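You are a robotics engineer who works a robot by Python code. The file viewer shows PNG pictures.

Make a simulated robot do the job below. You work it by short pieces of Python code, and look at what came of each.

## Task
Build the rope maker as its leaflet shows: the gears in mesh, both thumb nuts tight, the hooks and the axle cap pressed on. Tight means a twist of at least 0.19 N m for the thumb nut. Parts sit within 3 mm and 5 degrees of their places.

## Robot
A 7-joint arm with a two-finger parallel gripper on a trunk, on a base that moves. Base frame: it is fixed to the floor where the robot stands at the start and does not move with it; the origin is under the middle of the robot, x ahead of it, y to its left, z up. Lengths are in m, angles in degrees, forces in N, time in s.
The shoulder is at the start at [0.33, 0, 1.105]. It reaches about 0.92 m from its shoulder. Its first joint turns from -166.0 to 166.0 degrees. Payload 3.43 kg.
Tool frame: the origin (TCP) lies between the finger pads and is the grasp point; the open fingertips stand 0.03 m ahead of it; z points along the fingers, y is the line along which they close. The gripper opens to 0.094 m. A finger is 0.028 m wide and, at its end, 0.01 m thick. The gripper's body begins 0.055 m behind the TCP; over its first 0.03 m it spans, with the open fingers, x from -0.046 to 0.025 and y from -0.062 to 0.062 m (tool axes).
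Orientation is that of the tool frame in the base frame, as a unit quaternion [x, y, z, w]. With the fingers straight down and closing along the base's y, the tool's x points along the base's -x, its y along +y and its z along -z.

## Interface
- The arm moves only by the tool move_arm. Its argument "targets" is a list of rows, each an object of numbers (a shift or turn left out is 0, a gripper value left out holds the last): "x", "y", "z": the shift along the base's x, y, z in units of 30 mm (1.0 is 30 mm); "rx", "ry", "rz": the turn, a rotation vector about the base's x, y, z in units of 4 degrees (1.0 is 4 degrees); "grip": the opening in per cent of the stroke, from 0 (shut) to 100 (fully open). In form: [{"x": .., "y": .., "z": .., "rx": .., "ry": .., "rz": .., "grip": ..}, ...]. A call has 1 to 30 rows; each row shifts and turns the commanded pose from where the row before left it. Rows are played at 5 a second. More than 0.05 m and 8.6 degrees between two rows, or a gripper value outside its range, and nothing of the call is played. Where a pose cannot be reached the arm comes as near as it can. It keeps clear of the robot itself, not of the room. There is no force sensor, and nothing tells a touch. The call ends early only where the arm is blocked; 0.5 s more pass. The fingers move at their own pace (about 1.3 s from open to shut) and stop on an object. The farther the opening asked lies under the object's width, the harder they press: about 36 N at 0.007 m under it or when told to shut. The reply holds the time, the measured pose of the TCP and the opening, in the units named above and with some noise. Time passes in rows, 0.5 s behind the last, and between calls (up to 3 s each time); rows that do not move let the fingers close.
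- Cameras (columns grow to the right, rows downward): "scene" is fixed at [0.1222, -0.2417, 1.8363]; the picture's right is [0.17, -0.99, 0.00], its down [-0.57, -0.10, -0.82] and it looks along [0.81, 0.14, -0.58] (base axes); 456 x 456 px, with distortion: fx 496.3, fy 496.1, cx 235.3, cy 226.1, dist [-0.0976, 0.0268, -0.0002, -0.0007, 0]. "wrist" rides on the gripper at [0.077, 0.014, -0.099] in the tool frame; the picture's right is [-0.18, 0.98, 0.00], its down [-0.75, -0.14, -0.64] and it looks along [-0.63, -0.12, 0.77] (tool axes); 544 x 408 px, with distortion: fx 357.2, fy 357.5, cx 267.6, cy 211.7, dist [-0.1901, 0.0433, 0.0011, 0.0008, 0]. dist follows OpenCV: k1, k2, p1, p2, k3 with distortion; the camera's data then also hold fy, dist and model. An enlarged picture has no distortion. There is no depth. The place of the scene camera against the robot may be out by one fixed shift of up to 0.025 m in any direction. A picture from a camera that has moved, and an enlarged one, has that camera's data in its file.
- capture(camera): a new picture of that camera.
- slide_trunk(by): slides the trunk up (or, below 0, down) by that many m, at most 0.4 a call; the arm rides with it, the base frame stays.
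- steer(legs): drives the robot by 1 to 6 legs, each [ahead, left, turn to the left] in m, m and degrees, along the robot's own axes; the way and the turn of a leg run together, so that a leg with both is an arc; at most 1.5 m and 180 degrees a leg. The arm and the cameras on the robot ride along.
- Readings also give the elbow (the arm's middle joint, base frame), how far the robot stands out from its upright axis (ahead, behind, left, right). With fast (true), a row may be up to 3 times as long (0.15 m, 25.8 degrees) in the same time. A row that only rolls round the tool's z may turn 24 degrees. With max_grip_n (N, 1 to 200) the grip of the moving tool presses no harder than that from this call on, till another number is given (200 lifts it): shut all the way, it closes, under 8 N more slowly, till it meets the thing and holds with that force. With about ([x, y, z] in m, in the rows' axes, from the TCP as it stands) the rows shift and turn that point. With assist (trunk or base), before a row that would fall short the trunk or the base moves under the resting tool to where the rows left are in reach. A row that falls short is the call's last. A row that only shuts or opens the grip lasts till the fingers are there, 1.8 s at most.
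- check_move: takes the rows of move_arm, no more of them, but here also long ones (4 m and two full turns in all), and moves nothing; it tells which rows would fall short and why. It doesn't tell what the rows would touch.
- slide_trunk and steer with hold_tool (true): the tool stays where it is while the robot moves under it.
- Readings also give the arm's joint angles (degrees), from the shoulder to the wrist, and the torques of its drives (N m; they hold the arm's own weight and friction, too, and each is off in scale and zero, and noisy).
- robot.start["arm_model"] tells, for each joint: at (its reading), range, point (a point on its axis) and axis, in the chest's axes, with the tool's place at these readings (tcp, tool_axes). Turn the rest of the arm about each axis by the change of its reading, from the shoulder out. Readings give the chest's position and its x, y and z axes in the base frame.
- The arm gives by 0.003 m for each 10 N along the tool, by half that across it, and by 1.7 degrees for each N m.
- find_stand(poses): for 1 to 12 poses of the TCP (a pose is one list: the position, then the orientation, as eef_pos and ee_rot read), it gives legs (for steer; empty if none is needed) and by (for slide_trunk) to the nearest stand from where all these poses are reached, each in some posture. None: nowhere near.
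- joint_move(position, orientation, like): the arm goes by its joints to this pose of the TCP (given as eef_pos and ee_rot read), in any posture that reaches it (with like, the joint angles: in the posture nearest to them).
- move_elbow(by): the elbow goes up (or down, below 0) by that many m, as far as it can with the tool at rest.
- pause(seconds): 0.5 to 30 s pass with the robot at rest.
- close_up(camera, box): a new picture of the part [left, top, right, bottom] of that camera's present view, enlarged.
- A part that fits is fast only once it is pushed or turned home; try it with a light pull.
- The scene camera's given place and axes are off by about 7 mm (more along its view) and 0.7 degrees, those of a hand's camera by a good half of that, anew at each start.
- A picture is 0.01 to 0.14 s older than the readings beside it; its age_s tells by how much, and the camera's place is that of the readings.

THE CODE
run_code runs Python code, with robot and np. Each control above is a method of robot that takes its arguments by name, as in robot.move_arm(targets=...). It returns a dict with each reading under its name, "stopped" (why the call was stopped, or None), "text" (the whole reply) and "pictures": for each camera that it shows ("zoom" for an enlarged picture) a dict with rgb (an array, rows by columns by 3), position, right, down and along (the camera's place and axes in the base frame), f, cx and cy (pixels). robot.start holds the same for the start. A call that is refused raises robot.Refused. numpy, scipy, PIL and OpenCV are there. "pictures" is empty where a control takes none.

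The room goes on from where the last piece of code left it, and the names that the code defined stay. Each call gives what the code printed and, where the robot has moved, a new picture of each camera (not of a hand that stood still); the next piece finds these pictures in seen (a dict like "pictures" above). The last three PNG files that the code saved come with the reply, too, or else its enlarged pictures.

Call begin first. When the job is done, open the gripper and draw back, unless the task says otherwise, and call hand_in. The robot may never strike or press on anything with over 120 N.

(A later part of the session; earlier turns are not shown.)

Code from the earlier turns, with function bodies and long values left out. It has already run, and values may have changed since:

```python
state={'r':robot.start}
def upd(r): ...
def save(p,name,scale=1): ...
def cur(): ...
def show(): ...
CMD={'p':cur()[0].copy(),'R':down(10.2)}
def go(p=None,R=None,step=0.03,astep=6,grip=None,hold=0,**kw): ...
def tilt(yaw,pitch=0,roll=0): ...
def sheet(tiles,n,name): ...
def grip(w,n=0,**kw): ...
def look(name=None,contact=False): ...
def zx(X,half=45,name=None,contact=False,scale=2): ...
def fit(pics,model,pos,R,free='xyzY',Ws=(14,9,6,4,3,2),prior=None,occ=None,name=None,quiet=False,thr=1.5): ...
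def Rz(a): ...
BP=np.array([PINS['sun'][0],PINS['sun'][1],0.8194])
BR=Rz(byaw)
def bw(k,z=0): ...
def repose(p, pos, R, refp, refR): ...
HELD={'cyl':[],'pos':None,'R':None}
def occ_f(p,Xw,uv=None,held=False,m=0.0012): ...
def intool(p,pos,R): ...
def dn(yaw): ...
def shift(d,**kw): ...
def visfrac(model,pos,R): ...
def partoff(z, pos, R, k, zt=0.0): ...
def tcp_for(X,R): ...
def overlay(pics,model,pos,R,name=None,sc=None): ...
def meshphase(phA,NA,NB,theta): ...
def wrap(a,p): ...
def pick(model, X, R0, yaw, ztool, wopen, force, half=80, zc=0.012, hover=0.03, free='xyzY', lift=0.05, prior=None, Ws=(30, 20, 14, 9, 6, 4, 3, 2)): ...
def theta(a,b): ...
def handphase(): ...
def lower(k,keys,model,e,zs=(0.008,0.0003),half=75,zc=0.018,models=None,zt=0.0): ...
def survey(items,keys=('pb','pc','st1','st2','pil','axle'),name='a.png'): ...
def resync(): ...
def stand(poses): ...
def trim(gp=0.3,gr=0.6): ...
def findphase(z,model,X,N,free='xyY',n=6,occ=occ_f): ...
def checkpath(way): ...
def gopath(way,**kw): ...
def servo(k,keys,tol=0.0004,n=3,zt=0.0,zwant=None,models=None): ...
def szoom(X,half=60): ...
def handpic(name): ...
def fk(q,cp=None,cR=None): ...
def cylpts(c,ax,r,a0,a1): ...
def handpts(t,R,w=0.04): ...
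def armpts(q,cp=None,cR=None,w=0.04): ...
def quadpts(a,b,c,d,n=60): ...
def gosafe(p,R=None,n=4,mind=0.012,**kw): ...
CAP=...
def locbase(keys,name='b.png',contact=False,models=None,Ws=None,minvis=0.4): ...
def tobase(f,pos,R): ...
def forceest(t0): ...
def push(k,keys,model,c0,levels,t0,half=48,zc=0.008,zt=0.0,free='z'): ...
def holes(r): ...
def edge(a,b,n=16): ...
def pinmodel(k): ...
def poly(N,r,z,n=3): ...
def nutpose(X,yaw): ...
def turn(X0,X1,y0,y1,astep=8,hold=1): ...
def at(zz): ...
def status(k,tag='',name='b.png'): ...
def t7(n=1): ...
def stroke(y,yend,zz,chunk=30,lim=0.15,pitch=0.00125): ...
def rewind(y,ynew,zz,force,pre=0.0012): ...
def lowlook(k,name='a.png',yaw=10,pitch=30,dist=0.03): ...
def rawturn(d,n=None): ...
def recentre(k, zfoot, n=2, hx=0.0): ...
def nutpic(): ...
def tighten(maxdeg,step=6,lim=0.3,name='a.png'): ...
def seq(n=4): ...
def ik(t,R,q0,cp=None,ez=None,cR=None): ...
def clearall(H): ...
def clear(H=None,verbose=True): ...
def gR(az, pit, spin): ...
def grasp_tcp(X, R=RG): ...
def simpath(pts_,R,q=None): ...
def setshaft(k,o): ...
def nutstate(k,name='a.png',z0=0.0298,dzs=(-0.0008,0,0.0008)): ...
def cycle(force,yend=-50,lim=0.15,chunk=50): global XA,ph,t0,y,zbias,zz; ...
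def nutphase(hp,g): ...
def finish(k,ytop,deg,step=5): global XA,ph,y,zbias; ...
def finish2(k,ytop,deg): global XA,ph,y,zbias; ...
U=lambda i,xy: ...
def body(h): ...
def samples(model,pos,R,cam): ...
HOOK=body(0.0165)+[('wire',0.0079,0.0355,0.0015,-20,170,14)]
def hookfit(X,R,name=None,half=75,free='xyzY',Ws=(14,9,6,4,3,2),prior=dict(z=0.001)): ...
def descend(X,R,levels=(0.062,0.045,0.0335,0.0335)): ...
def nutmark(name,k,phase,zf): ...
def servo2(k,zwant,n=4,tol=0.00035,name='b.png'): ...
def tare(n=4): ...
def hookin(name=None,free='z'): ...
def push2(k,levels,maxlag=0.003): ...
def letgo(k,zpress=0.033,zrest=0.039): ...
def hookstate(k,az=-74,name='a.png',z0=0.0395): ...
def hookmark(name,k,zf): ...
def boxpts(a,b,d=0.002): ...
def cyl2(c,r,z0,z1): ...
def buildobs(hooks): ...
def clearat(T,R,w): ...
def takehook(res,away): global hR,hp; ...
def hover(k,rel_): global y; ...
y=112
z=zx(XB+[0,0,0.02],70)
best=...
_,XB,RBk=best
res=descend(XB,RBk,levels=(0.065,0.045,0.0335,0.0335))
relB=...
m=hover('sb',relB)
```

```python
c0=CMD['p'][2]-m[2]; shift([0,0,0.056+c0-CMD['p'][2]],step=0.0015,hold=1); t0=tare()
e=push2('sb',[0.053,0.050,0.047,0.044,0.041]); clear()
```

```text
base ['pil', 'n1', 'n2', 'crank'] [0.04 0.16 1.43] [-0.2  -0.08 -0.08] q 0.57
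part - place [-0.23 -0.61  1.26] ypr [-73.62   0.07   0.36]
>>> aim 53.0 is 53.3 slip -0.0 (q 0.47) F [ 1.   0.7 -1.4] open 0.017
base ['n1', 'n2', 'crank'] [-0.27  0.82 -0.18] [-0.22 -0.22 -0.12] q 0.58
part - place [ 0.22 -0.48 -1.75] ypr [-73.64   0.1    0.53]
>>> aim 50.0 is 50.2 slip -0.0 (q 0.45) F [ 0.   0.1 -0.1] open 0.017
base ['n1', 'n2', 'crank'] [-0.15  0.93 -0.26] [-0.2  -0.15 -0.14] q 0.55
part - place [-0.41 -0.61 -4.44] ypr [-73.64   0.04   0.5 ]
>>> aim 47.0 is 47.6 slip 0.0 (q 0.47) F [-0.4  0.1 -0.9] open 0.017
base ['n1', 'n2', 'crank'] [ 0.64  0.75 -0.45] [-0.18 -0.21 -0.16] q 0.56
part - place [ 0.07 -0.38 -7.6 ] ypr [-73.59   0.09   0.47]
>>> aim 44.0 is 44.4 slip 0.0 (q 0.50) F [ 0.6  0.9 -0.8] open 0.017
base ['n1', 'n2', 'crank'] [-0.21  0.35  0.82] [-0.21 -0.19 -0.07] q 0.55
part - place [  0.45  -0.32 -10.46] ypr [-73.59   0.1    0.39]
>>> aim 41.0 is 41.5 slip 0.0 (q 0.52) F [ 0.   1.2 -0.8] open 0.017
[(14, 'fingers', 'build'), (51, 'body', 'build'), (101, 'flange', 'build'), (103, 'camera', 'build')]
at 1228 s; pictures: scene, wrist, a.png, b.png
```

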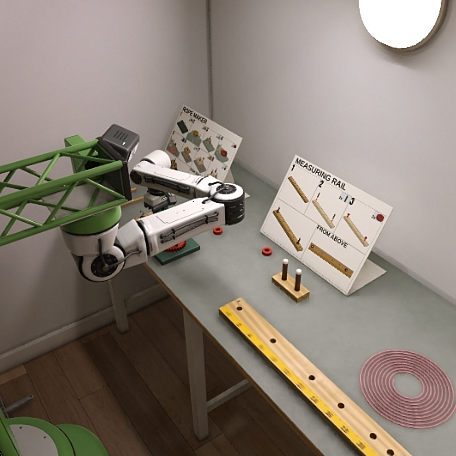

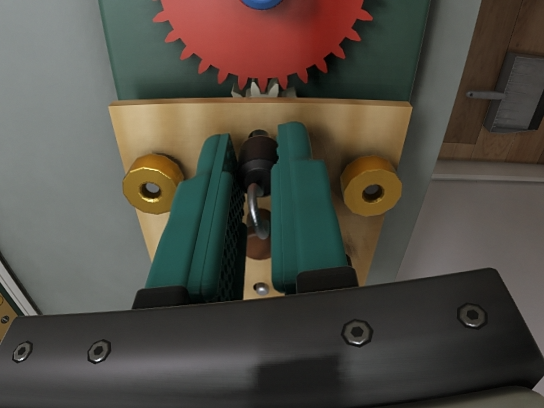

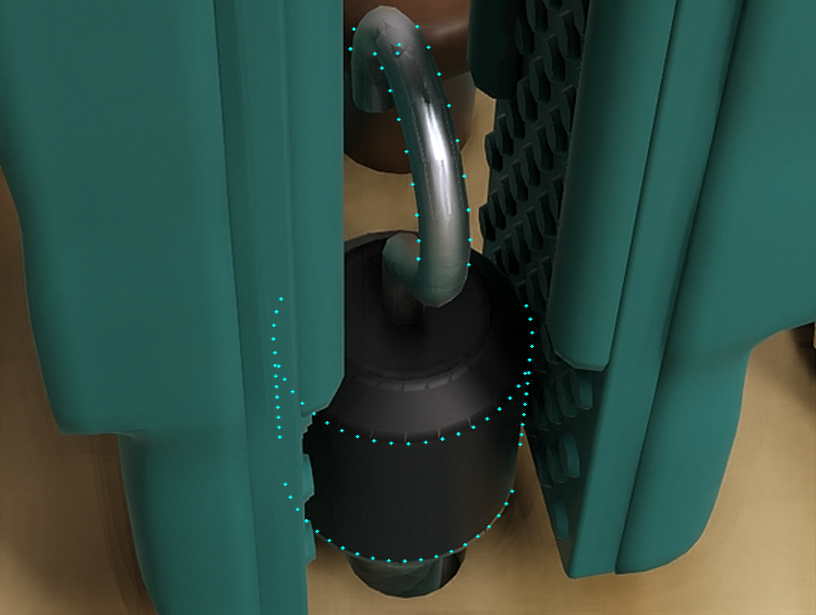

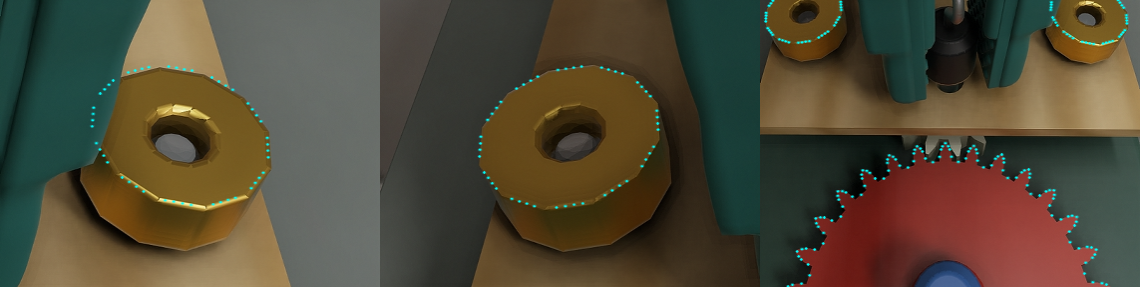

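```python
grip(0,1,max_grip_n=200)
for zz in [0.039,0.036,0.033,0.031,0.029]:
    e=push2('sb',[zz],maxlag=0.02)
    if forceest(t0)[2]<-19: break
shift([0,0,0.0385+c0-CMD['p'][2]],step=0.003,hold=1)
print('--- light pull'); e=push2('sb',[0.0418],maxlag=0.02)
F=np.mean([forceest(t0) for i in range(3) if upd(robot.pause(seconds=0.5)) or True],0); print('mean F',F.round(1))
```

```text
base ['n1', 'n2', 'crank'] [-0.96  0.43 -0.19] [-0.19 -0.21 -0.05] q 0.53
part - place [  0.18  -0.44 -12.4 ] ypr [-73.6    0.14   0.43]
>>> aim 39.0 is 39.6 slip 0.0 (q 0.52) F [ 0.2  1.2 -1.5] open 0.017
off by [-0.4 -1.7  5.2] 0.51
base ['n1', 'n2', 'crank'] [-0.93  0.36 -0.16] [-0.19 -0.23 -0.06] q 0.53
part - place [  0.29  -0.63 -12.15] ypr [-73.58   0.15   0.4 ]
>>> aim 36.0 is 39.8 slip 0.0 (q 0.50) F [ 0.7  1.4 -8.3] open 0.017
off by [-0.4 -1.7  8.2] 0.51
base ['n1', 'n2', 'crank'] [-0.86  0.42 -0.17] [-0.19 -0.22 -0.06] q 0.54
part - place [  0.32  -0.6  -12.14] ypr [-73.58   0.16   0.45]
>>> aim 33.0 is 39.9 slip 0.1 (q 0.50) F [  1.2   2.2 -14.4] open 0.017
off by [-0.4 -1.5 10.1] 0.18
base ['n1', 'n2', 'crank'] [-0.88  1.86 -0.1 ] [-0.21 -0.2  -0.06] q 0.54
part - place [  0.37  -0.53 -12.19] ypr [-73.62   0.06   0.58]
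>>> aim 31.0 is 39.8 slip 0.7 (q 0.26) F [  0.4   3.7 -17.5] open 0.017
off by [-0.  -0.6 10.5] 0.26
base ['n1', 'n2', 'crank'] [-0.56  0.69  0.49] [-0.09 -0.16 -0.09] q 0.54
part - place [  0.38  -0.3  -12.6 ] ypr [-73.57   0.15   0.51]
>>> aim 29.0 is 39.4 slip 0.7 (q 0.34) F [  2.3   4.  -21. ] open 0.0172
--- light pull
base ['n1', 'n2', 'crank'] [-0.13  1.15 -0.22] [-0.17 -0.16 -0.05] q 0.55
part - place [  0.11  -0.38 -10.96] ypr [-73.62   0.15   0.56]
>>> aim 41.8 is 41.0 slip 0.9 (q 0.31) F [-3.2 -0.9  3.4] open 0.0167
mean F [-2.6 -0.4  3.8]
at 1236 s; pictures: scene, wrist, a.png, b.png
```

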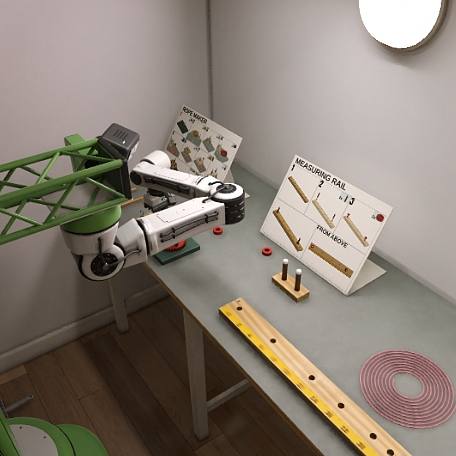

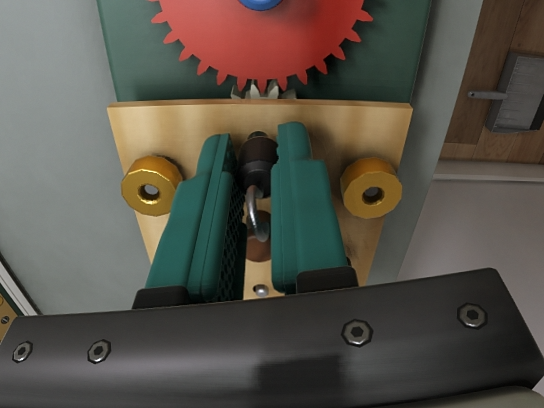

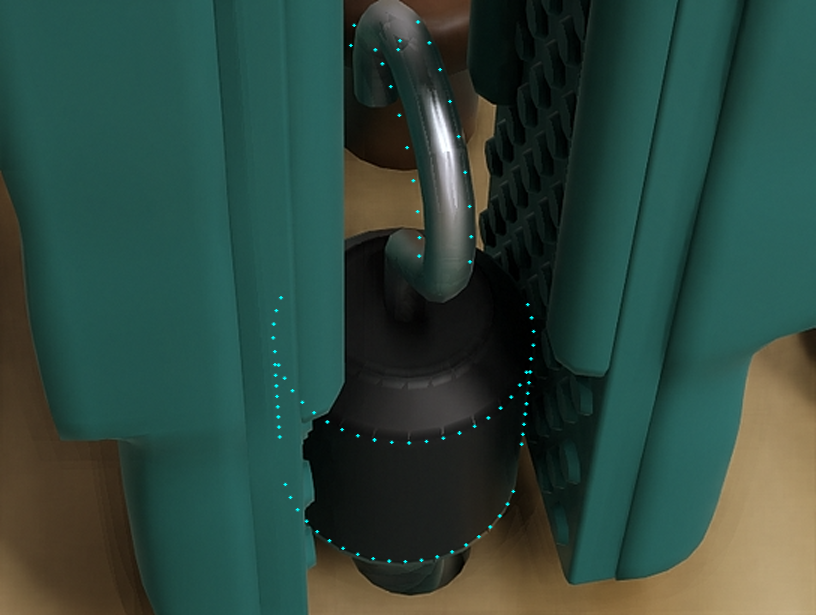

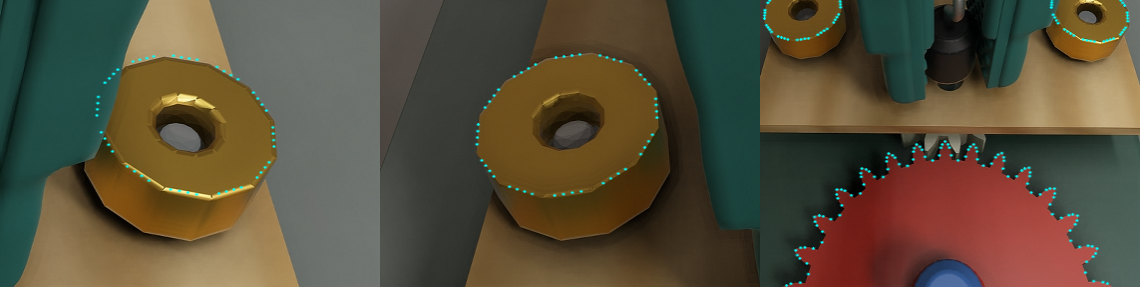

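```python
letgo('sb',zpress=0.031,zrest=0.038)
shift([0,0,0.03],step=0.008,hold=2); KEYS=['ha','hc','pil','n1','n2','crank']; hookstate('sb')
shift([0,0,0.06],step=0.012,hold=2); hookmark('hb','sb',0.0392); buildobs(['sa','sb','sc']); clear(); show()
```

```text
off by [-0.1  0.5  9.5] 0.44
F [  1.7   3.4 -16.1]
F [ 1.   1.8 -4.3]
base ['pil', 'n1', 'n2', 'crank'] [0.41 1.03 0.06] [-0.26 -0.03  0.25] q 0.60
hook sb foot 39.05 az -72.5 q 0.89
[(51, 'fingers', 'build'), (132, 'body', 'build'), (159, 'camera', 'build'), (187, 'flange', 'build')]
t 1243.0 tcp [0.8289 1.2078 0.9813] ypr [101.87  -0.1   -0.05] open 0.0281 q [5.9, 95.7, -82.3, 118.8, 98.7, -93.9, 11.9] elb [0.869 0.865 1.158] chest [0.498 0.866 1.116]
at 1243 s; pictures: scene, wrist, a.png
```

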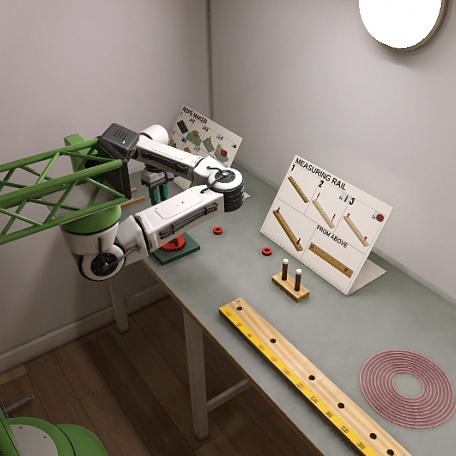

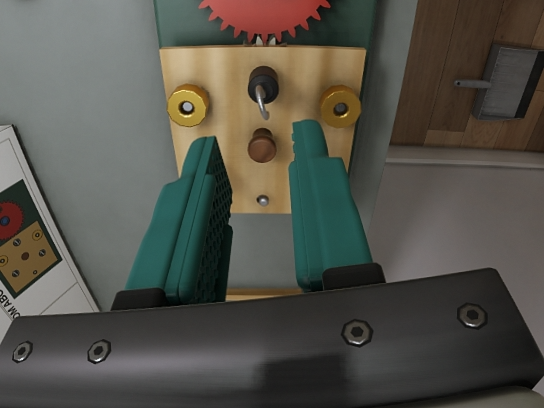

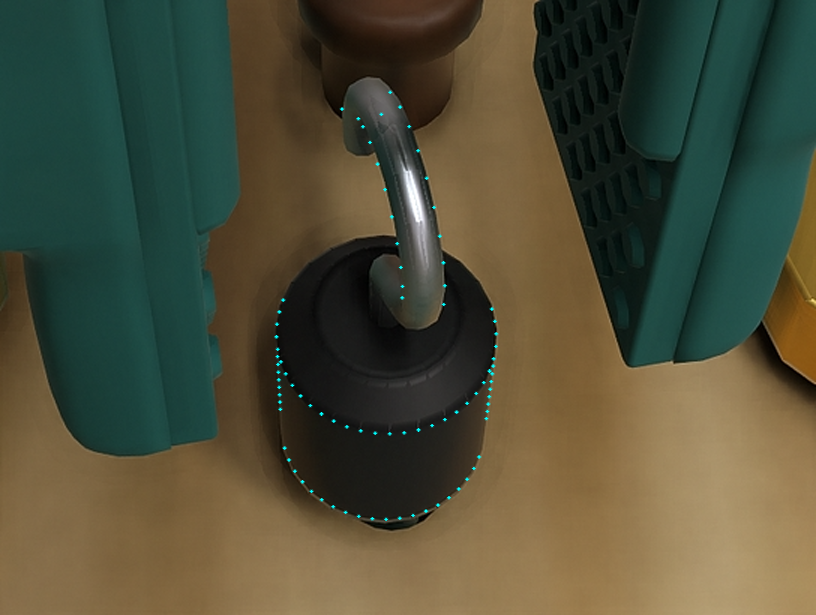

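```python
KEYS=['ha','hb','hc','pil','n1','n2','crank']
obs={k:[] for k in ('sa','sb','sc')}
for i,(yw,T) in enumerate([(100,(0.828,1.262,1.0)),(10,(0.865,1.235,1.0)),(190,(0.80,1.235,1.0))]):
    if not gopath([(np.array(T),dn(yw))],grip=100): continue
    shift([0,0,0],hold=3); clear()
    if i==1: look('c.png')
    L=locbase(['pil','n1','n2','crank'],minvis=0.4,name=None)
    for k in obs:
        if visfrac(HOOK,bw(k,0.039),Rz(-73))>0.8:
            z=repose(zx(bw(k,0.06),60),L[1],L[2],BP,BR); obs[k].append(z)
ims=[]
for k,zs in obs.items():
    for z in zs:
        p_,R_=fit(z,HOOK,bw(k,0.0392),Rz(-73),free='xyY',Ws=(9,6,4,3,2),occ=occ_f,thr=1.0,quiet=True); print(k,'single',((p_-bw(k))*1000).round(2),R_.as_euler('ZYX',degrees=True).round(1),round(fit.q,2))
    p_,R_=fit(zs,HOOK,bw(k,0.0392),Rz(-73),free='xyzRPY',Ws=(9,6,4,3),occ=occ_f,thr=1.0,quiet=True); print(k,'ALL',len(zs),((p_-bw('p'+k[1]))*1000).round(2),R_.as_euler('ZYX',degrees=True).round(1),round(fit.q*len(zs),2))
    ims+=overlay(zs,HOOK,p_,R_,sc=0.7)
sheet(ims,3,'a.png')
```

```text
1 every row is in reach
[(69, 'fingers', 'build'), (153, 'body', 'build'), (179, 'camera', 'build'), (206, 'flange', 'build')]
base ['pil', 'n1', 'n2'] [ 0.07  0.99 -1.29] [-0.28 -0.01  0.07] q 0.79
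4 every row is in reach
[(69, 'fingers', 'build'), (153, 'body', 'build'), (178, 'camera', 'build'), (206, 'flange', 'build')]
base ['pil', 'n1', 'crank'] [ 0.05  0.74 -0.08] [-0.23  0.07  0.17] q 0.76
8 would fall short: row 4, 5, 6, 7, 8 (row 4: the arm would meet the robot's body; short by 0.005 m and 13.0 degrees; another posture of the arm reaches the last pose; with assist the robot looks for a place from which the rows are in reach)
sa single [ 0.01 -0.08 39.2 ] [-72.9   0.    0. ] 0.91
sa single [-0.    0.04 39.2 ] [-73.7   0.    0. ] 0.94
sa ALL 2 [-0.03  0.13 38.58] [-73.7  -0.1  -0.5] 1.8
sb single [-0.18  0.17 39.2 ] [-72.7   0.    0. ] 0.94
sb ALL 1 [ 0.05  0.48 38.39] [-72.8   0.1  -0.2] 0.97
sc single [ 0.21  0.14 39.2 ] [-73.5   0.    0. ] 0.94
sc ALL 1 [ 0.23  0.48 39.08] [-73.4   0.5  -0.1] 0.92
at 1250 s; pictures: scene, wrist, c.png, a.png
```

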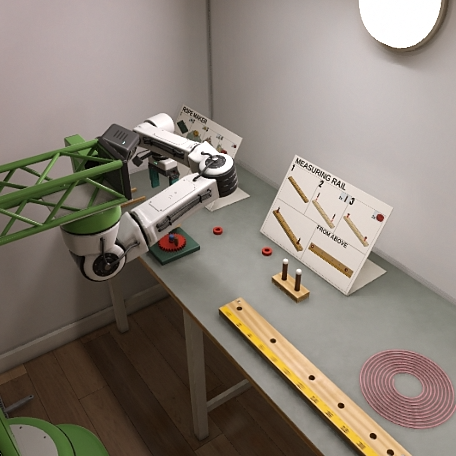

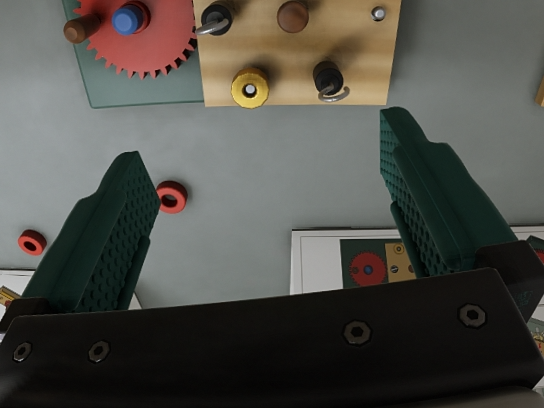

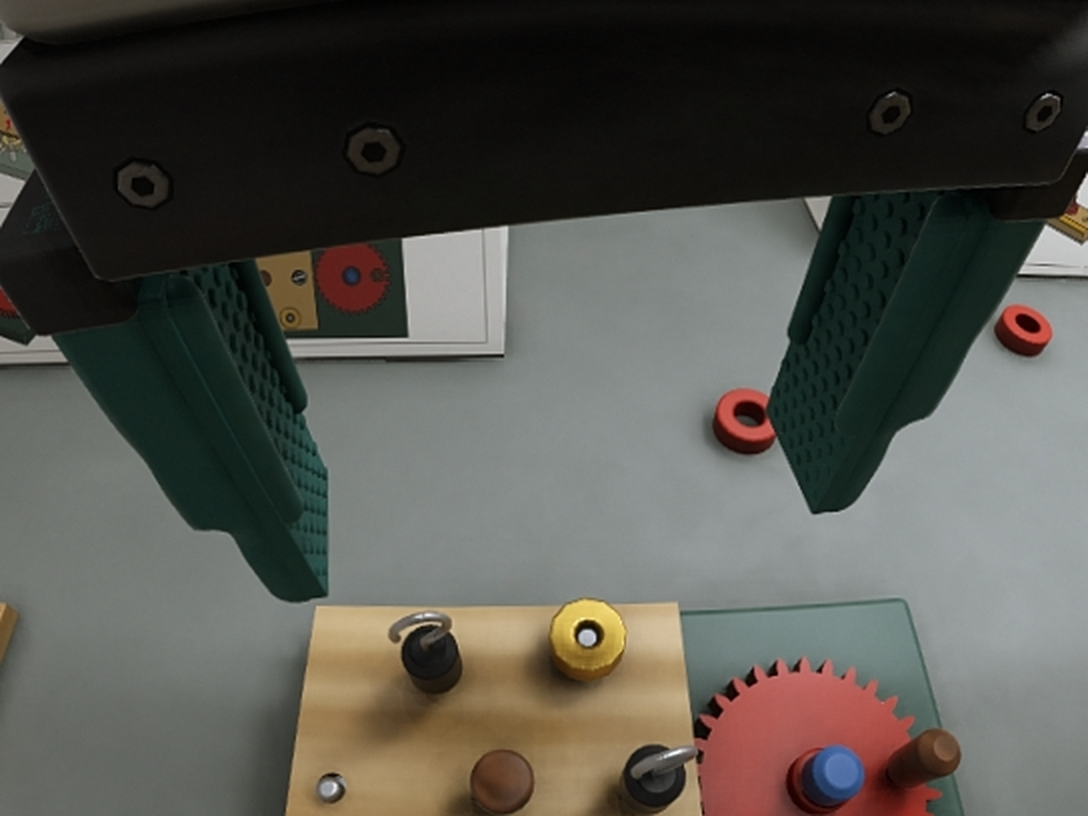

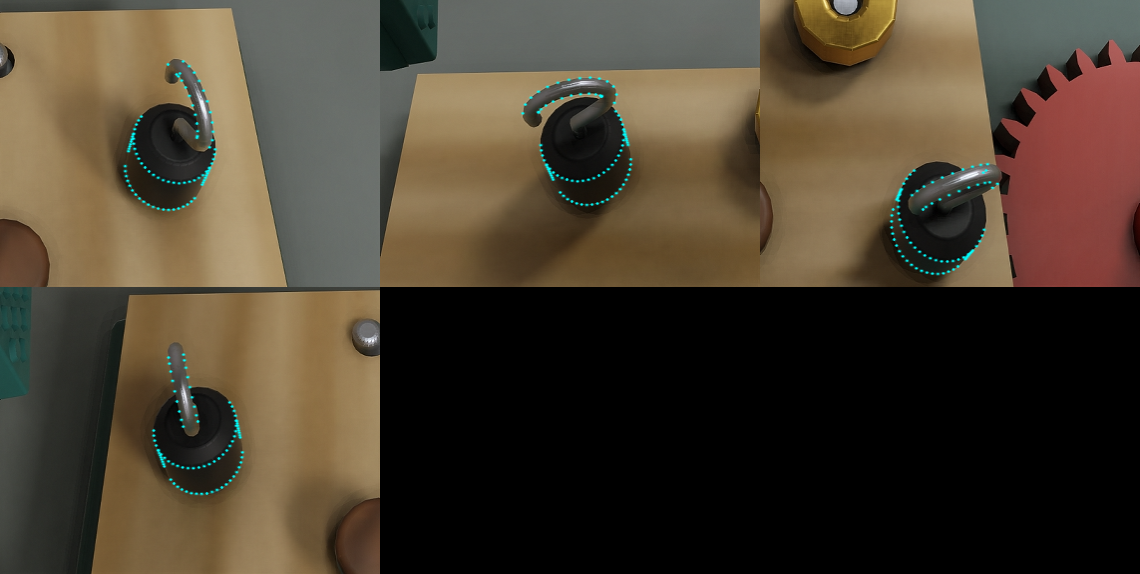

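```python
upd(robot.steer(legs=[[-0.10,0,0]])); resync(); show()
R=tilt(10,30)
way=[(np.array([0.68,1.215,0.99]),dn(10)),(np.array([0.68,1.215,0.93]),R)]
if gopath(way):
    shift([0,0,0],hold=3); clear(); look('a.png')
R2=tilt(10,42); T2=np.array([0.665,1.225,0.835]); clearat(T2,R2,0.094); checkpath([(T2,R2)])
```

```text
t 1251.0 tcp [0.7639 1.2344 1.0008] ypr [10.2   0.15 -0.29] open 0.0937 q [2.1, 101.8, -85.2, 107.7, 102.8, -91.1, 96.1] elb [0.761 0.889 1.192] chest [0.396 0.866 1.114]
3 every row is in reach
[(80, 'fingers', 'build'), (139, 'body', 'build'), (144, 'camera', 'table'), (164, 'body', 'table')]
[ -12.   95. -122.  136.   44.  -99.  146.] 0.0 [(21, 'camera', 'table'), (48, 'fingers', 'build'), (58, 'body', 'table'), (87, 'flange', 'table')]
1 every row is in reach
at 1254 s; pictures: scene, wrist, a.png
```

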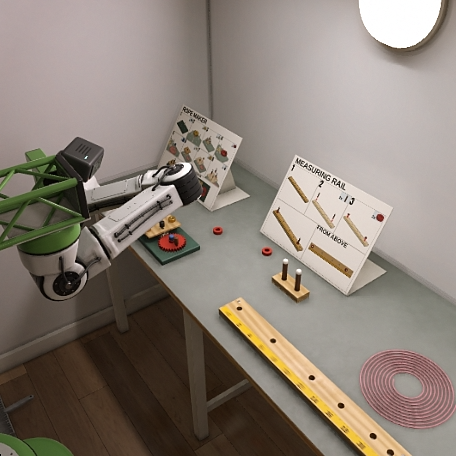

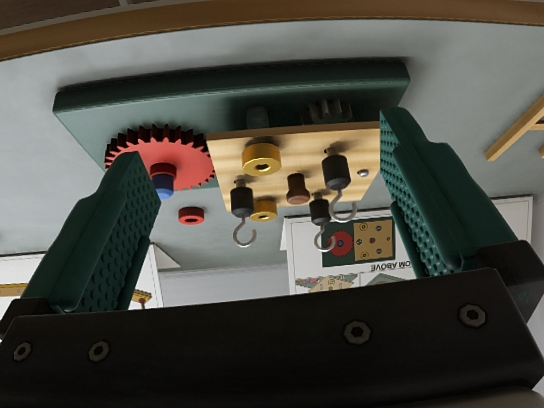

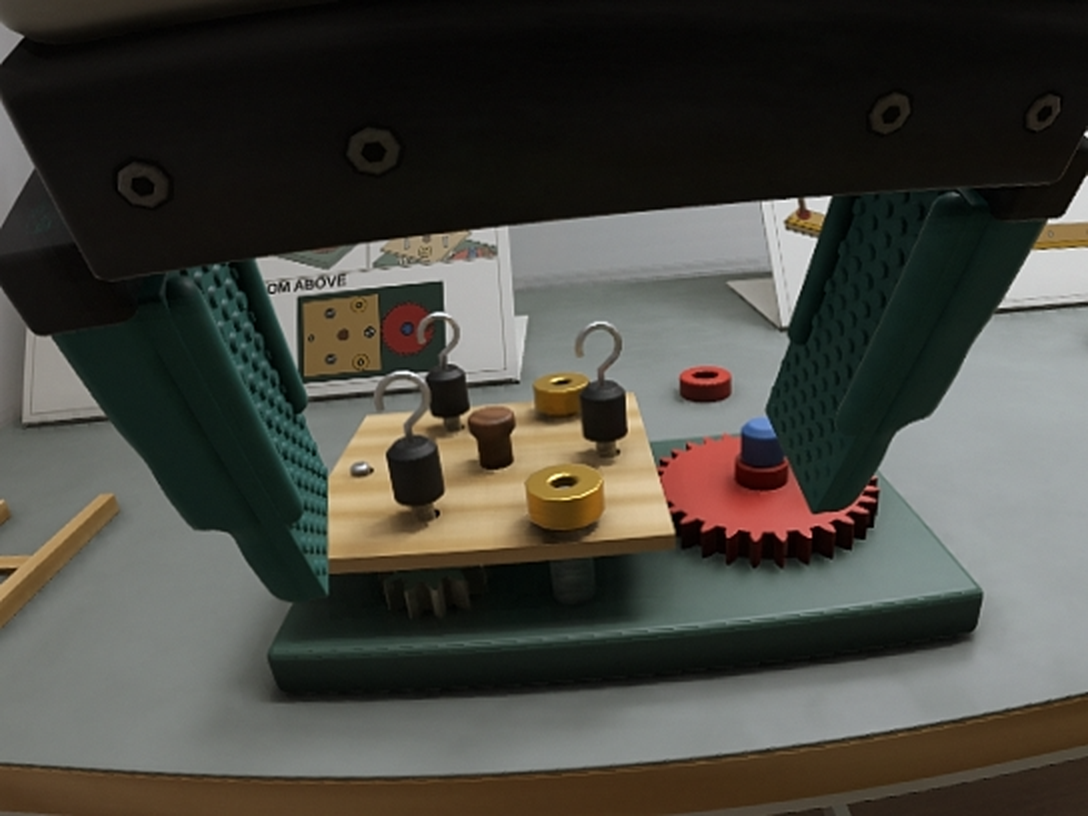

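```python
T2=np.array([0.655,1.225,0.845])
if gopath([(T2+[0,0,0.05],R2),(T2,R2)],step=0.015):
    shift([0,0,0],hold=3); show()
    z=zx(bw('sun',0.03)+[0,-0.02,0],125,name='a.png')
    z=zx(bw('sun',0.008)+[-0.02,-0.01,0],70); g=(255*(z['rgb'][::-1,::-1]/255.)**0.55).astype(np.uint8); save(g,'b.png',2)
```

```text
2 every row is in reach
t 1258.3 tcp [0.6559 1.2253 0.8461] ypr [ 10.18 -42.01   0.42] open 0.0937 q [-13.2, 96.7, -121.9, 137.9, 45.9, -99.0, 147.6] elb [0.753 0.983 1.132] chest [0.397 0.866 1.108]
at 1258 s; pictures: scene, wrist, a.png, b.png
```

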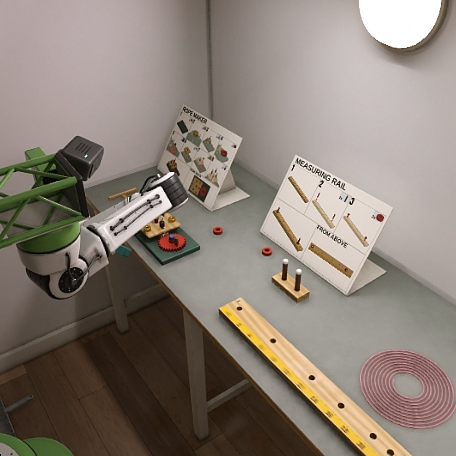

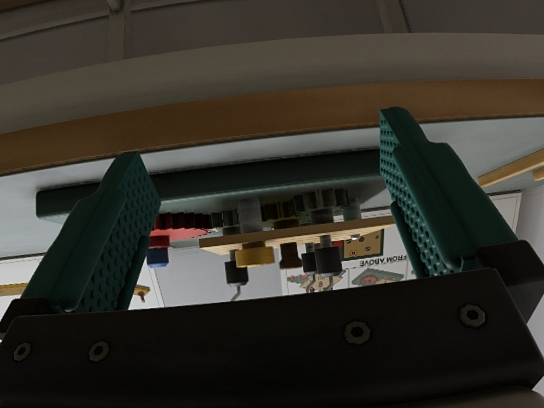

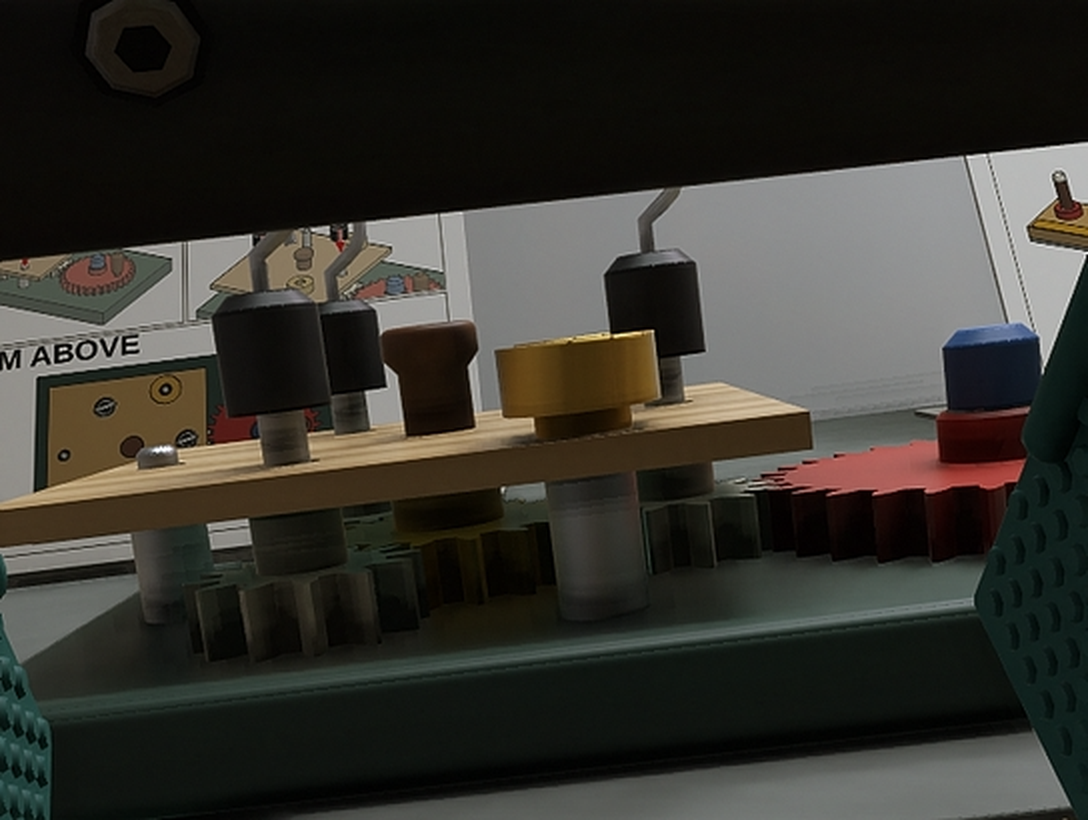

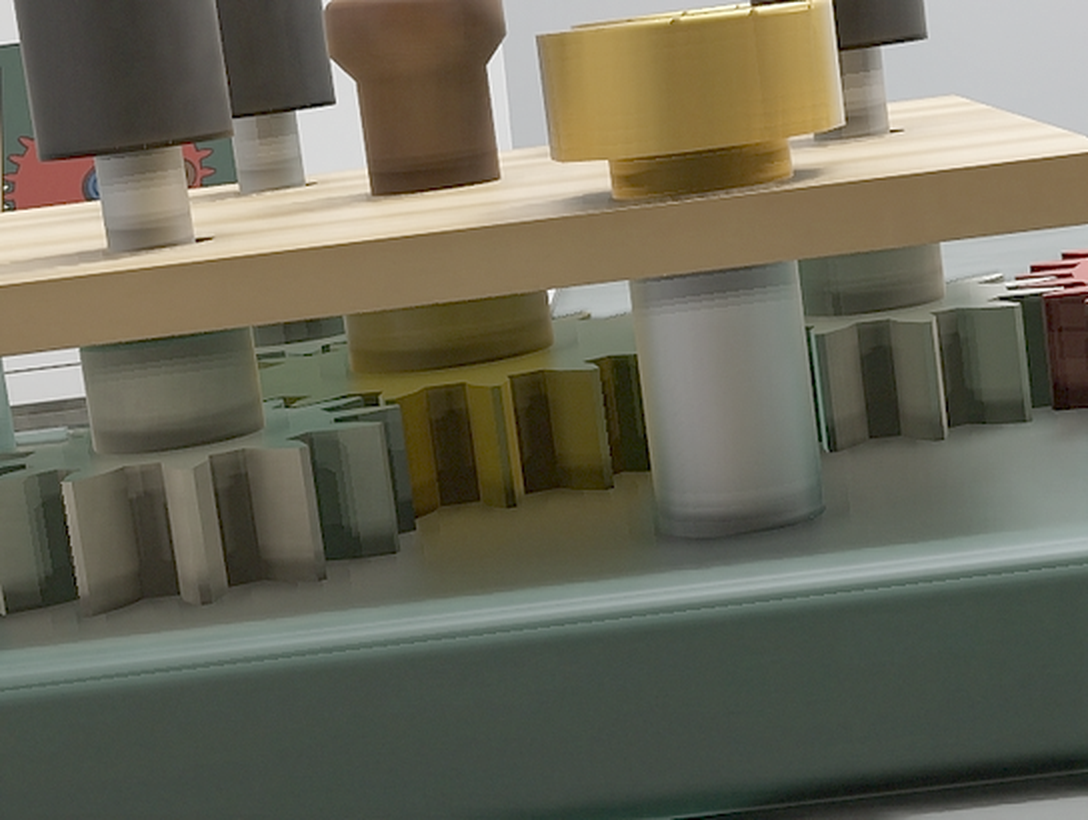

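```python
ok=gopath([(T2+[0,0,0.06],R2),(np.array([0.68,1.215,0.96]),tilt(10,20)),(np.array([0.72,1.22,1.01]),dn(10)),(np.array([0.866,1.275,1.01]),dn(104.5))],grip=30)
y=104.5; go(bw('sa',0.0392)+[0,0,0.092],dn(y),step=0.015,hold=2); clear()
def descend2(X,R,levels):
    z0=X[2]
    for i,h in enumerate(levels):
        z,X,R=hookfit([X[0],X[1],z0],R); d=X-z['tp']; print('part - tcp',(d*1000).round(2))
        if fit.q<0.4 or np.hypot(*d[:2])>0.005: print('check'); return None
        if i==len(levels)-1 and np.hypot(*d[:2])<0.0005 and abs(d[2]+h)<0.001: break
        shift([d[0]*0.8,d[1]*0.8,d[2]+h],step=0.006,hold=1)
    z,X,R=hookfit([X[0],X[1],z0],R,name='a.png'); print('part - tcp',((X-z['tp'])*1000).round(2)); return z,X,R
res=descend2(bw('sa',0.0392),Rz(-73.3),(0.07,0.05,0.0335,0.0335))
```

```text
7 every row is in reach
[(24, 'fingers', 'build'), (100, 'body', 'build'), (127, 'camera', 'build'), (156, 'flange', 'build')]
fit [ 865.22 1275.01  858.33] ypr [-73.9   0.    0. ] inl 82/84 rms 0.39
part - tcp [ -1.    -0.93 -92.34]
fit [ 865.6  1274.5   858.34] ypr [-73.64   0.     0.  ] inl 84/88 rms 0.52
part - tcp [ -0.41  -0.27 -69.39]
fit [ 865.56 1274.55  858.68] ypr [-73.95   0.     0.  ] inl 77/86 rms 0.44
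part - tcp [  0.53  -0.36 -50.36]
fit [ 865.38 1275.12  858.63] ypr [-73.43   0.     0.  ] inl 77/88 rms 0.55
part - tcp [ -0.1    0.76 -33.56]
fit [ 865.54 1274.93  858.25] ypr [-73.72   0.     0.  ] inl 77/86 rms 0.50
part - tcp [  0.54  -0.11 -33.94]
at 1271 s; pictures: scene, wrist, a.png
```

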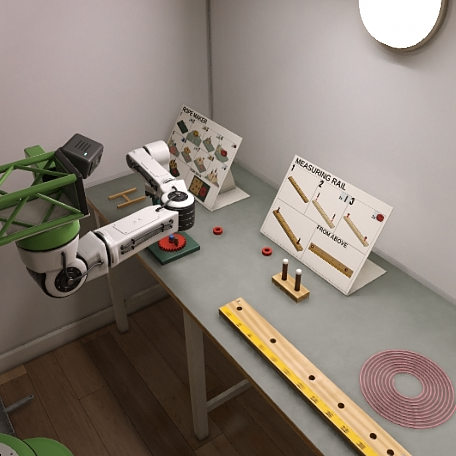

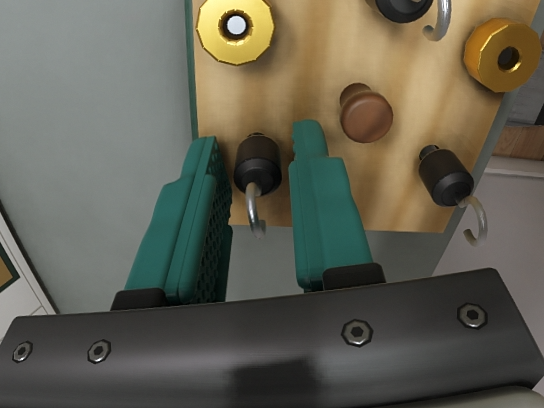

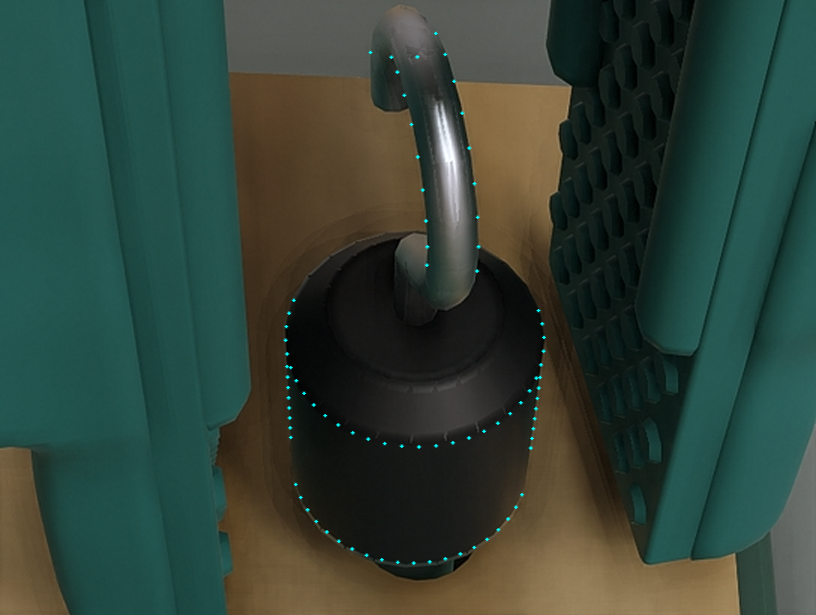

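```python
z,X_,R_=res; hp,hR=intool(z,X_,R_); hp=hp*[1,0,1]+[0,0.0002,0]; HELD.update(pos=hp,R=hR)
KEYS=['hc','n1','n2']
t0=tare(); grip(0,3,max_grip_n=200); print('opening',state['r']['opening'],forceest(t0).round(1))
c0=CMD['p'][2]-0.0392
e=push2('sa',[0.0412,0.0428],maxlag=0.02)
F=np.mean([forceest(t0) for i in range(2) if upd(robot.pause(seconds=0.5)) or True],0); print('mean F',F.round(1))
e=push2('sa',[0.038,0.033,0.030],maxlag=0.02)
shift([0,0,0.038+c0-CMD['p'][2]],step=0.003,hold=1); print('F',forceest(t0).round(1)); grip(0.028,2); HELD['pos']=None
shift([0,0,0.03],step=0.008,hold=2); hookstate('sa'); shift([0,0,0.06],step=0.012,hold=1)
```

```text
opening 0.0171 [-1.  -0.2 -0.8]
base ['hc', 'n1', 'n2'] [ 0.31 -0.17  0.39] [-0.31 -0.04 -0.04] q 0.66
part - place [ -0.23   0.05 -11.32] ypr [-73.37   0.06   0.08]
>>> aim 41.2 is 40.7 slip 0.3 (q 0.49) F [-0.4 -0.9  1.5] open 0.0171
base ['hc', 'n1', 'n2'] [ 0.88 -0.38  1.29] [-0.07 -0.03 -0.13] q 0.64
part - place [ -0.59   0.05 -12.13] ypr [-73.62   0.03   0.08]
>>> aim 42.8 is 39.9 slip 0.3 (q 0.47) F [1.1 0.8 4.6] open 0.0171
mean F [1.  0.1 6.7]
base ['hc', 'n1', 'n2'] [0.14 1.46 0.2 ] [-0.24 -0.02  0.01] q 0.64
part - place [  0.34   0.17 -12.82] ypr [-73.52   0.11  -0.04]
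>>> aim 38.0 is 39.2 slip 0.4 (q 0.47) F [-0.   1.5 -2.1] open 0.0171
off by [0.5 1.8 6.5] 0.57
base ['hc', 'n1', 'n2'] [ 1.52 -0.09  0.9 ] [-0.14 -0.02 -0.17] q 0.61
part - place [ -0.25   0.1  -13.58] ypr [-73.61   0.03   0.36]
>>> aim 33.0 is 38.4 slip 0.4 (q 0.34) F [  1.    0.4 -13.8] open 0.0171
off by [0.5 1.8 9.5] 0.59
base ['hc', 'n1', 'n2'] [0.93 0.14 0.12] [-0.28 -0.04 -0.04] q 0.61
part - place [  0.37   0.16 -12.93] ypr [-73.47   0.08   0.27]
>>> aim 30.0 is 39.1 slip 0.4 (q 0.30) F [  0.8   0.6 -15.4] open 0.0171
F [-1.4 -1.5 -2.9]
base ['hc', 'n1', 'n2'] [ 0.31 -0.28  1.38] [-0.17 -0.03 -0.11] q 0.69
hook sa foot 38.07 az -74.9 q 0.62
at 1284 s; pictures: scene, wrist, b.png, a.png
```

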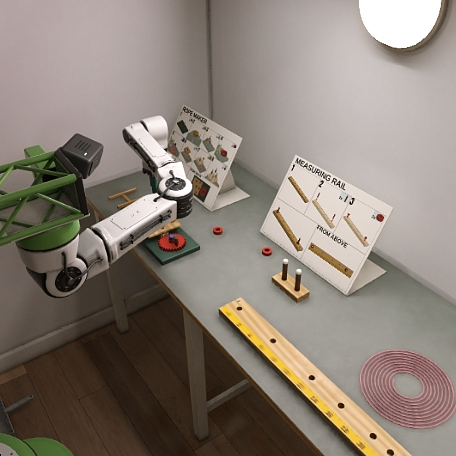

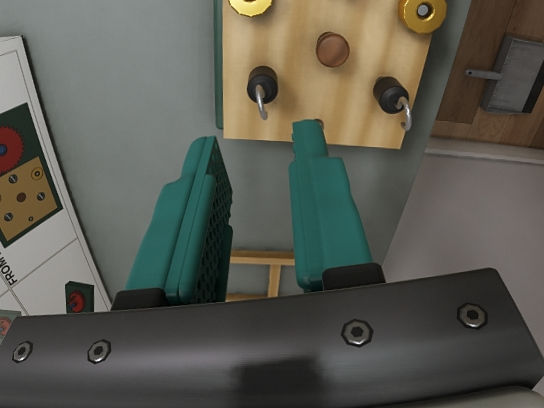

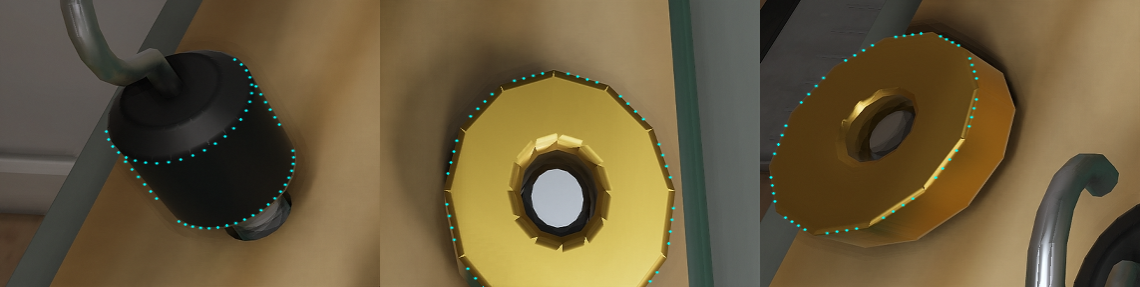

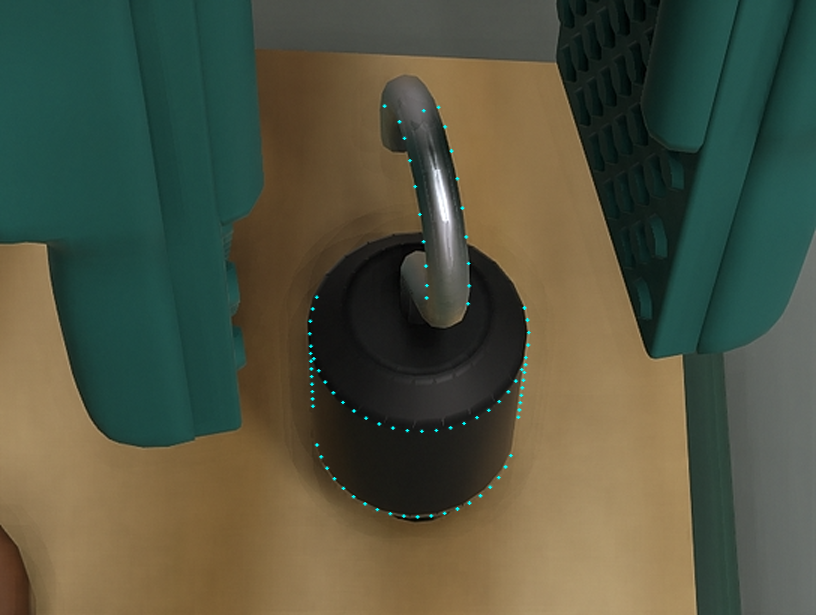

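```python
y=91; KEYS=['n1','n2','crank','hb']
XCAP=bw('axle',0.0225); clearat(XCAP+[0,0,0.0325],dn(y),0.028)
gopath([(np.array([0.85,1.23,1.0]),dn(y)),(XCAP+[0,0,0.14],dn(y))]); go(XCAP+[0,0,0.08],dn(y),step=0.015,hold=2); clear()
L=locbase(KEYS,minvis=0.3,name=None); z=zx(XCAP+[0,0,0.008],50); zr=repose(z,L[1],L[2],BP,BR)
p_,R_=fit(zr,CAP,XCAP,BR,free='z',Ws=(20,14,9,6,4,3,2),occ=occ_f,name='a.png'); print('cap foot',(p_[2]-BP[2])*1000); zcap=p_[2]-BP[2]
```

```text
[ 15.  81. -88. 111.  82. -95.   5.] 0.0 [(19, 'fingers', 'build'), (33, 'body', 'build'), (79, 'flange', 'build'), (82, 'camera', 'build')]
2 every row is in reach
[(29, 'fingers', 'build'), (77, 'body', 'build'), (126, 'flange', 'build'), (128, 'camera', 'build')]
base ['crank', 'hb'] [-0.06  0.4  -0.2 ] [-0.27  0.02  0.05] q 0.68
fit [ 829.37 1143.97  839.97] ypr [-88.95   0.     0.  ] inl 56/96 rms 0.75
cap foot 20.567092784942286
at 1288 s; pictures: scene, wrist, a.png
```

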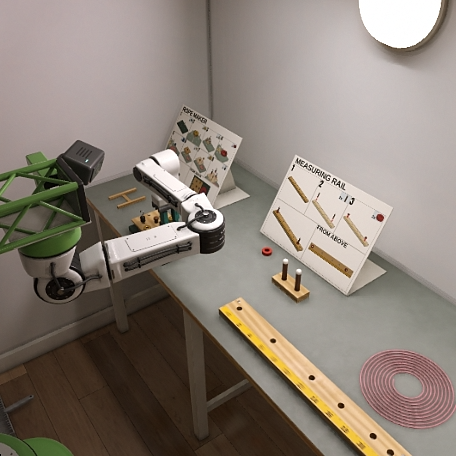

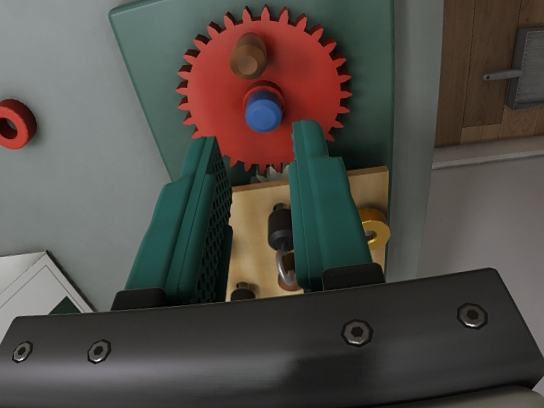

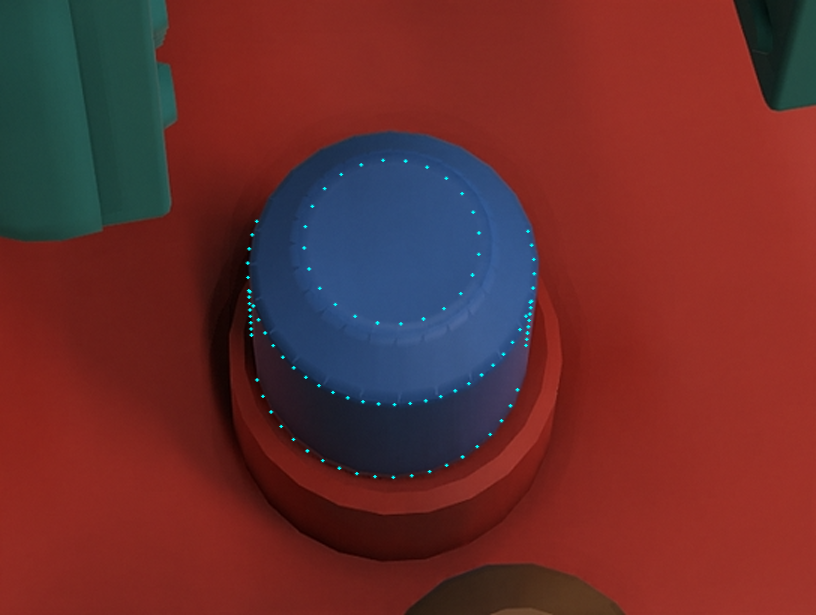

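```python
X_=bw('axle',zcap); R_=BR; good=True
for h in (0.06,0.043,0.033,0.033):
    z=zx(X_+[0,0,0.008],55); X_,R_=fit(z,CAP,[X_[0],X_[1],BP[2]+zcap],BR,free='xyz',prior=dict(z=0.0007),Ws=(20,14,9,6,4,3,2),occ=occ_f); d=X_-z['tp']; print('part - tcp',(d*1000).round(2))
    if fit.q<0.4 or np.hypot(*d[:2])>0.004: good=False; print('check'); break
    if h==0.033 and np.hypot(*d[:2])<0.0005 and abs(d[2]+h)<0.001: break
    shift([d[0]*0.8,d[1]*0.8,d[2]+h],step=0.006,hold=1)
z=zx(X_+[0,0,0.008],55); X_,R_=fit(z,CAP,[X_[0],X_[1],BP[2]+zcap],BR,free='xyz',prior=dict(z=0.0007),occ=occ_f,name='a.png'); print('part - tcp',((X_-z['tp'])*1000).round(2)); clear()
```

```text
fit [ 828.87 1143.75  841.06] ypr [-88.95   0.     0.  ] inl 83/96 rms 0.46
part - tcp [ -0.98  -0.69 -80.95]
fit [ 828.78 1143.1   841.73] ypr [-88.95   0.     0.  ] inl 80/96 rms 0.54
part - tcp [ -0.31  -1.19 -59.58]
fit [ 828.5  1143.5   840.99] ypr [-88.95   0.     0.  ] inl 79/96 rms 0.54
part - tcp [ -0.05   0.72 -43.72]
fit [ 829.01 1143.67  840.85] ypr [-88.95   0.     0.  ] inl 26/96 rms 0.64
part - tcp [ -2.07  -0.57 -34.74]
check
fit [ 828.98 1142.78  842.3 ] ypr [-88.95   0.     0.  ] inl 23/96 rms 0.65
part - tcp [ -2.11  -1.46 -33.29]
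[(18, 'fingers', 'build'), (32, 'body', 'build'), (78, 'flange', 'build'), (81, 'camera', 'build')]
at 1291 s; pictures: scene, wrist, a.png
```

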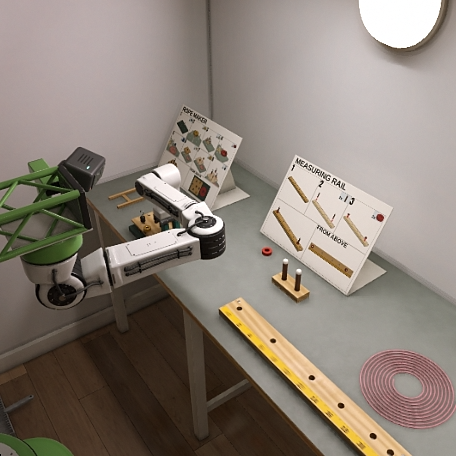

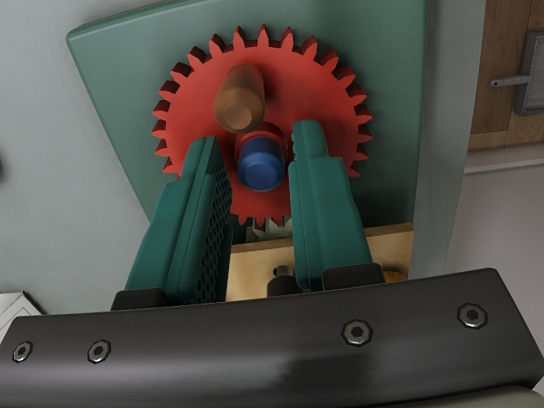

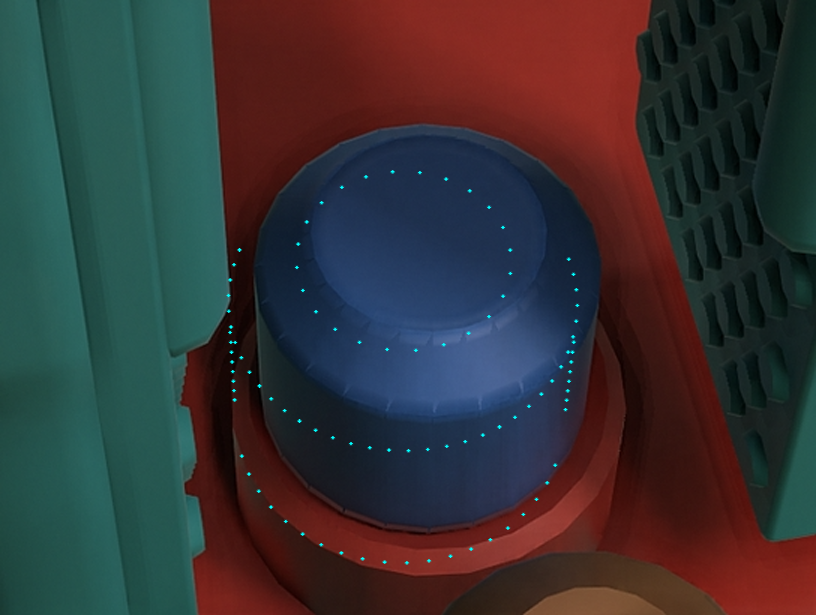

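```python
def capfit(name='a.png'):
    pt,Rt=cur(); z=zx(pt+[0,0,-0.025],55); best=None
    for dx in (-0.0012,0,0.0012):
        for dy in (-0.0012,0,0.0012):
            p_,R2=fit(z,CAP,z['tp']+[dx,dy,-0.0335],BR,free='xyz',prior=dict(z=0.001),occ=occ_f,quiet=True,Ws=(14,9,6,4,3,2))
            if best is None or fit.q>best[0]: best=(fit.q,p_)
    overlay(z,CAP,best[1],BR,name); d=best[1]-z['tp']; print('cap - tcp',(d*1000).round(2),round(best[0],2)); return d,z,best[1]
d,z,X_=capfit()
if np.hypot(*d[:2])>0.0006:
    shift([d[0]*0.8,d[1]*0.8,d[2]+0.0332],hold=2); d,z,X_=capfit()
```

```text
cap - tcp [ -0.63  -0.31 -32.72] 0.72
cap - tcp [ -0.3    0.53 -33.41] 0.71
at 1291 s; pictures: scene, wrist, a.png
```

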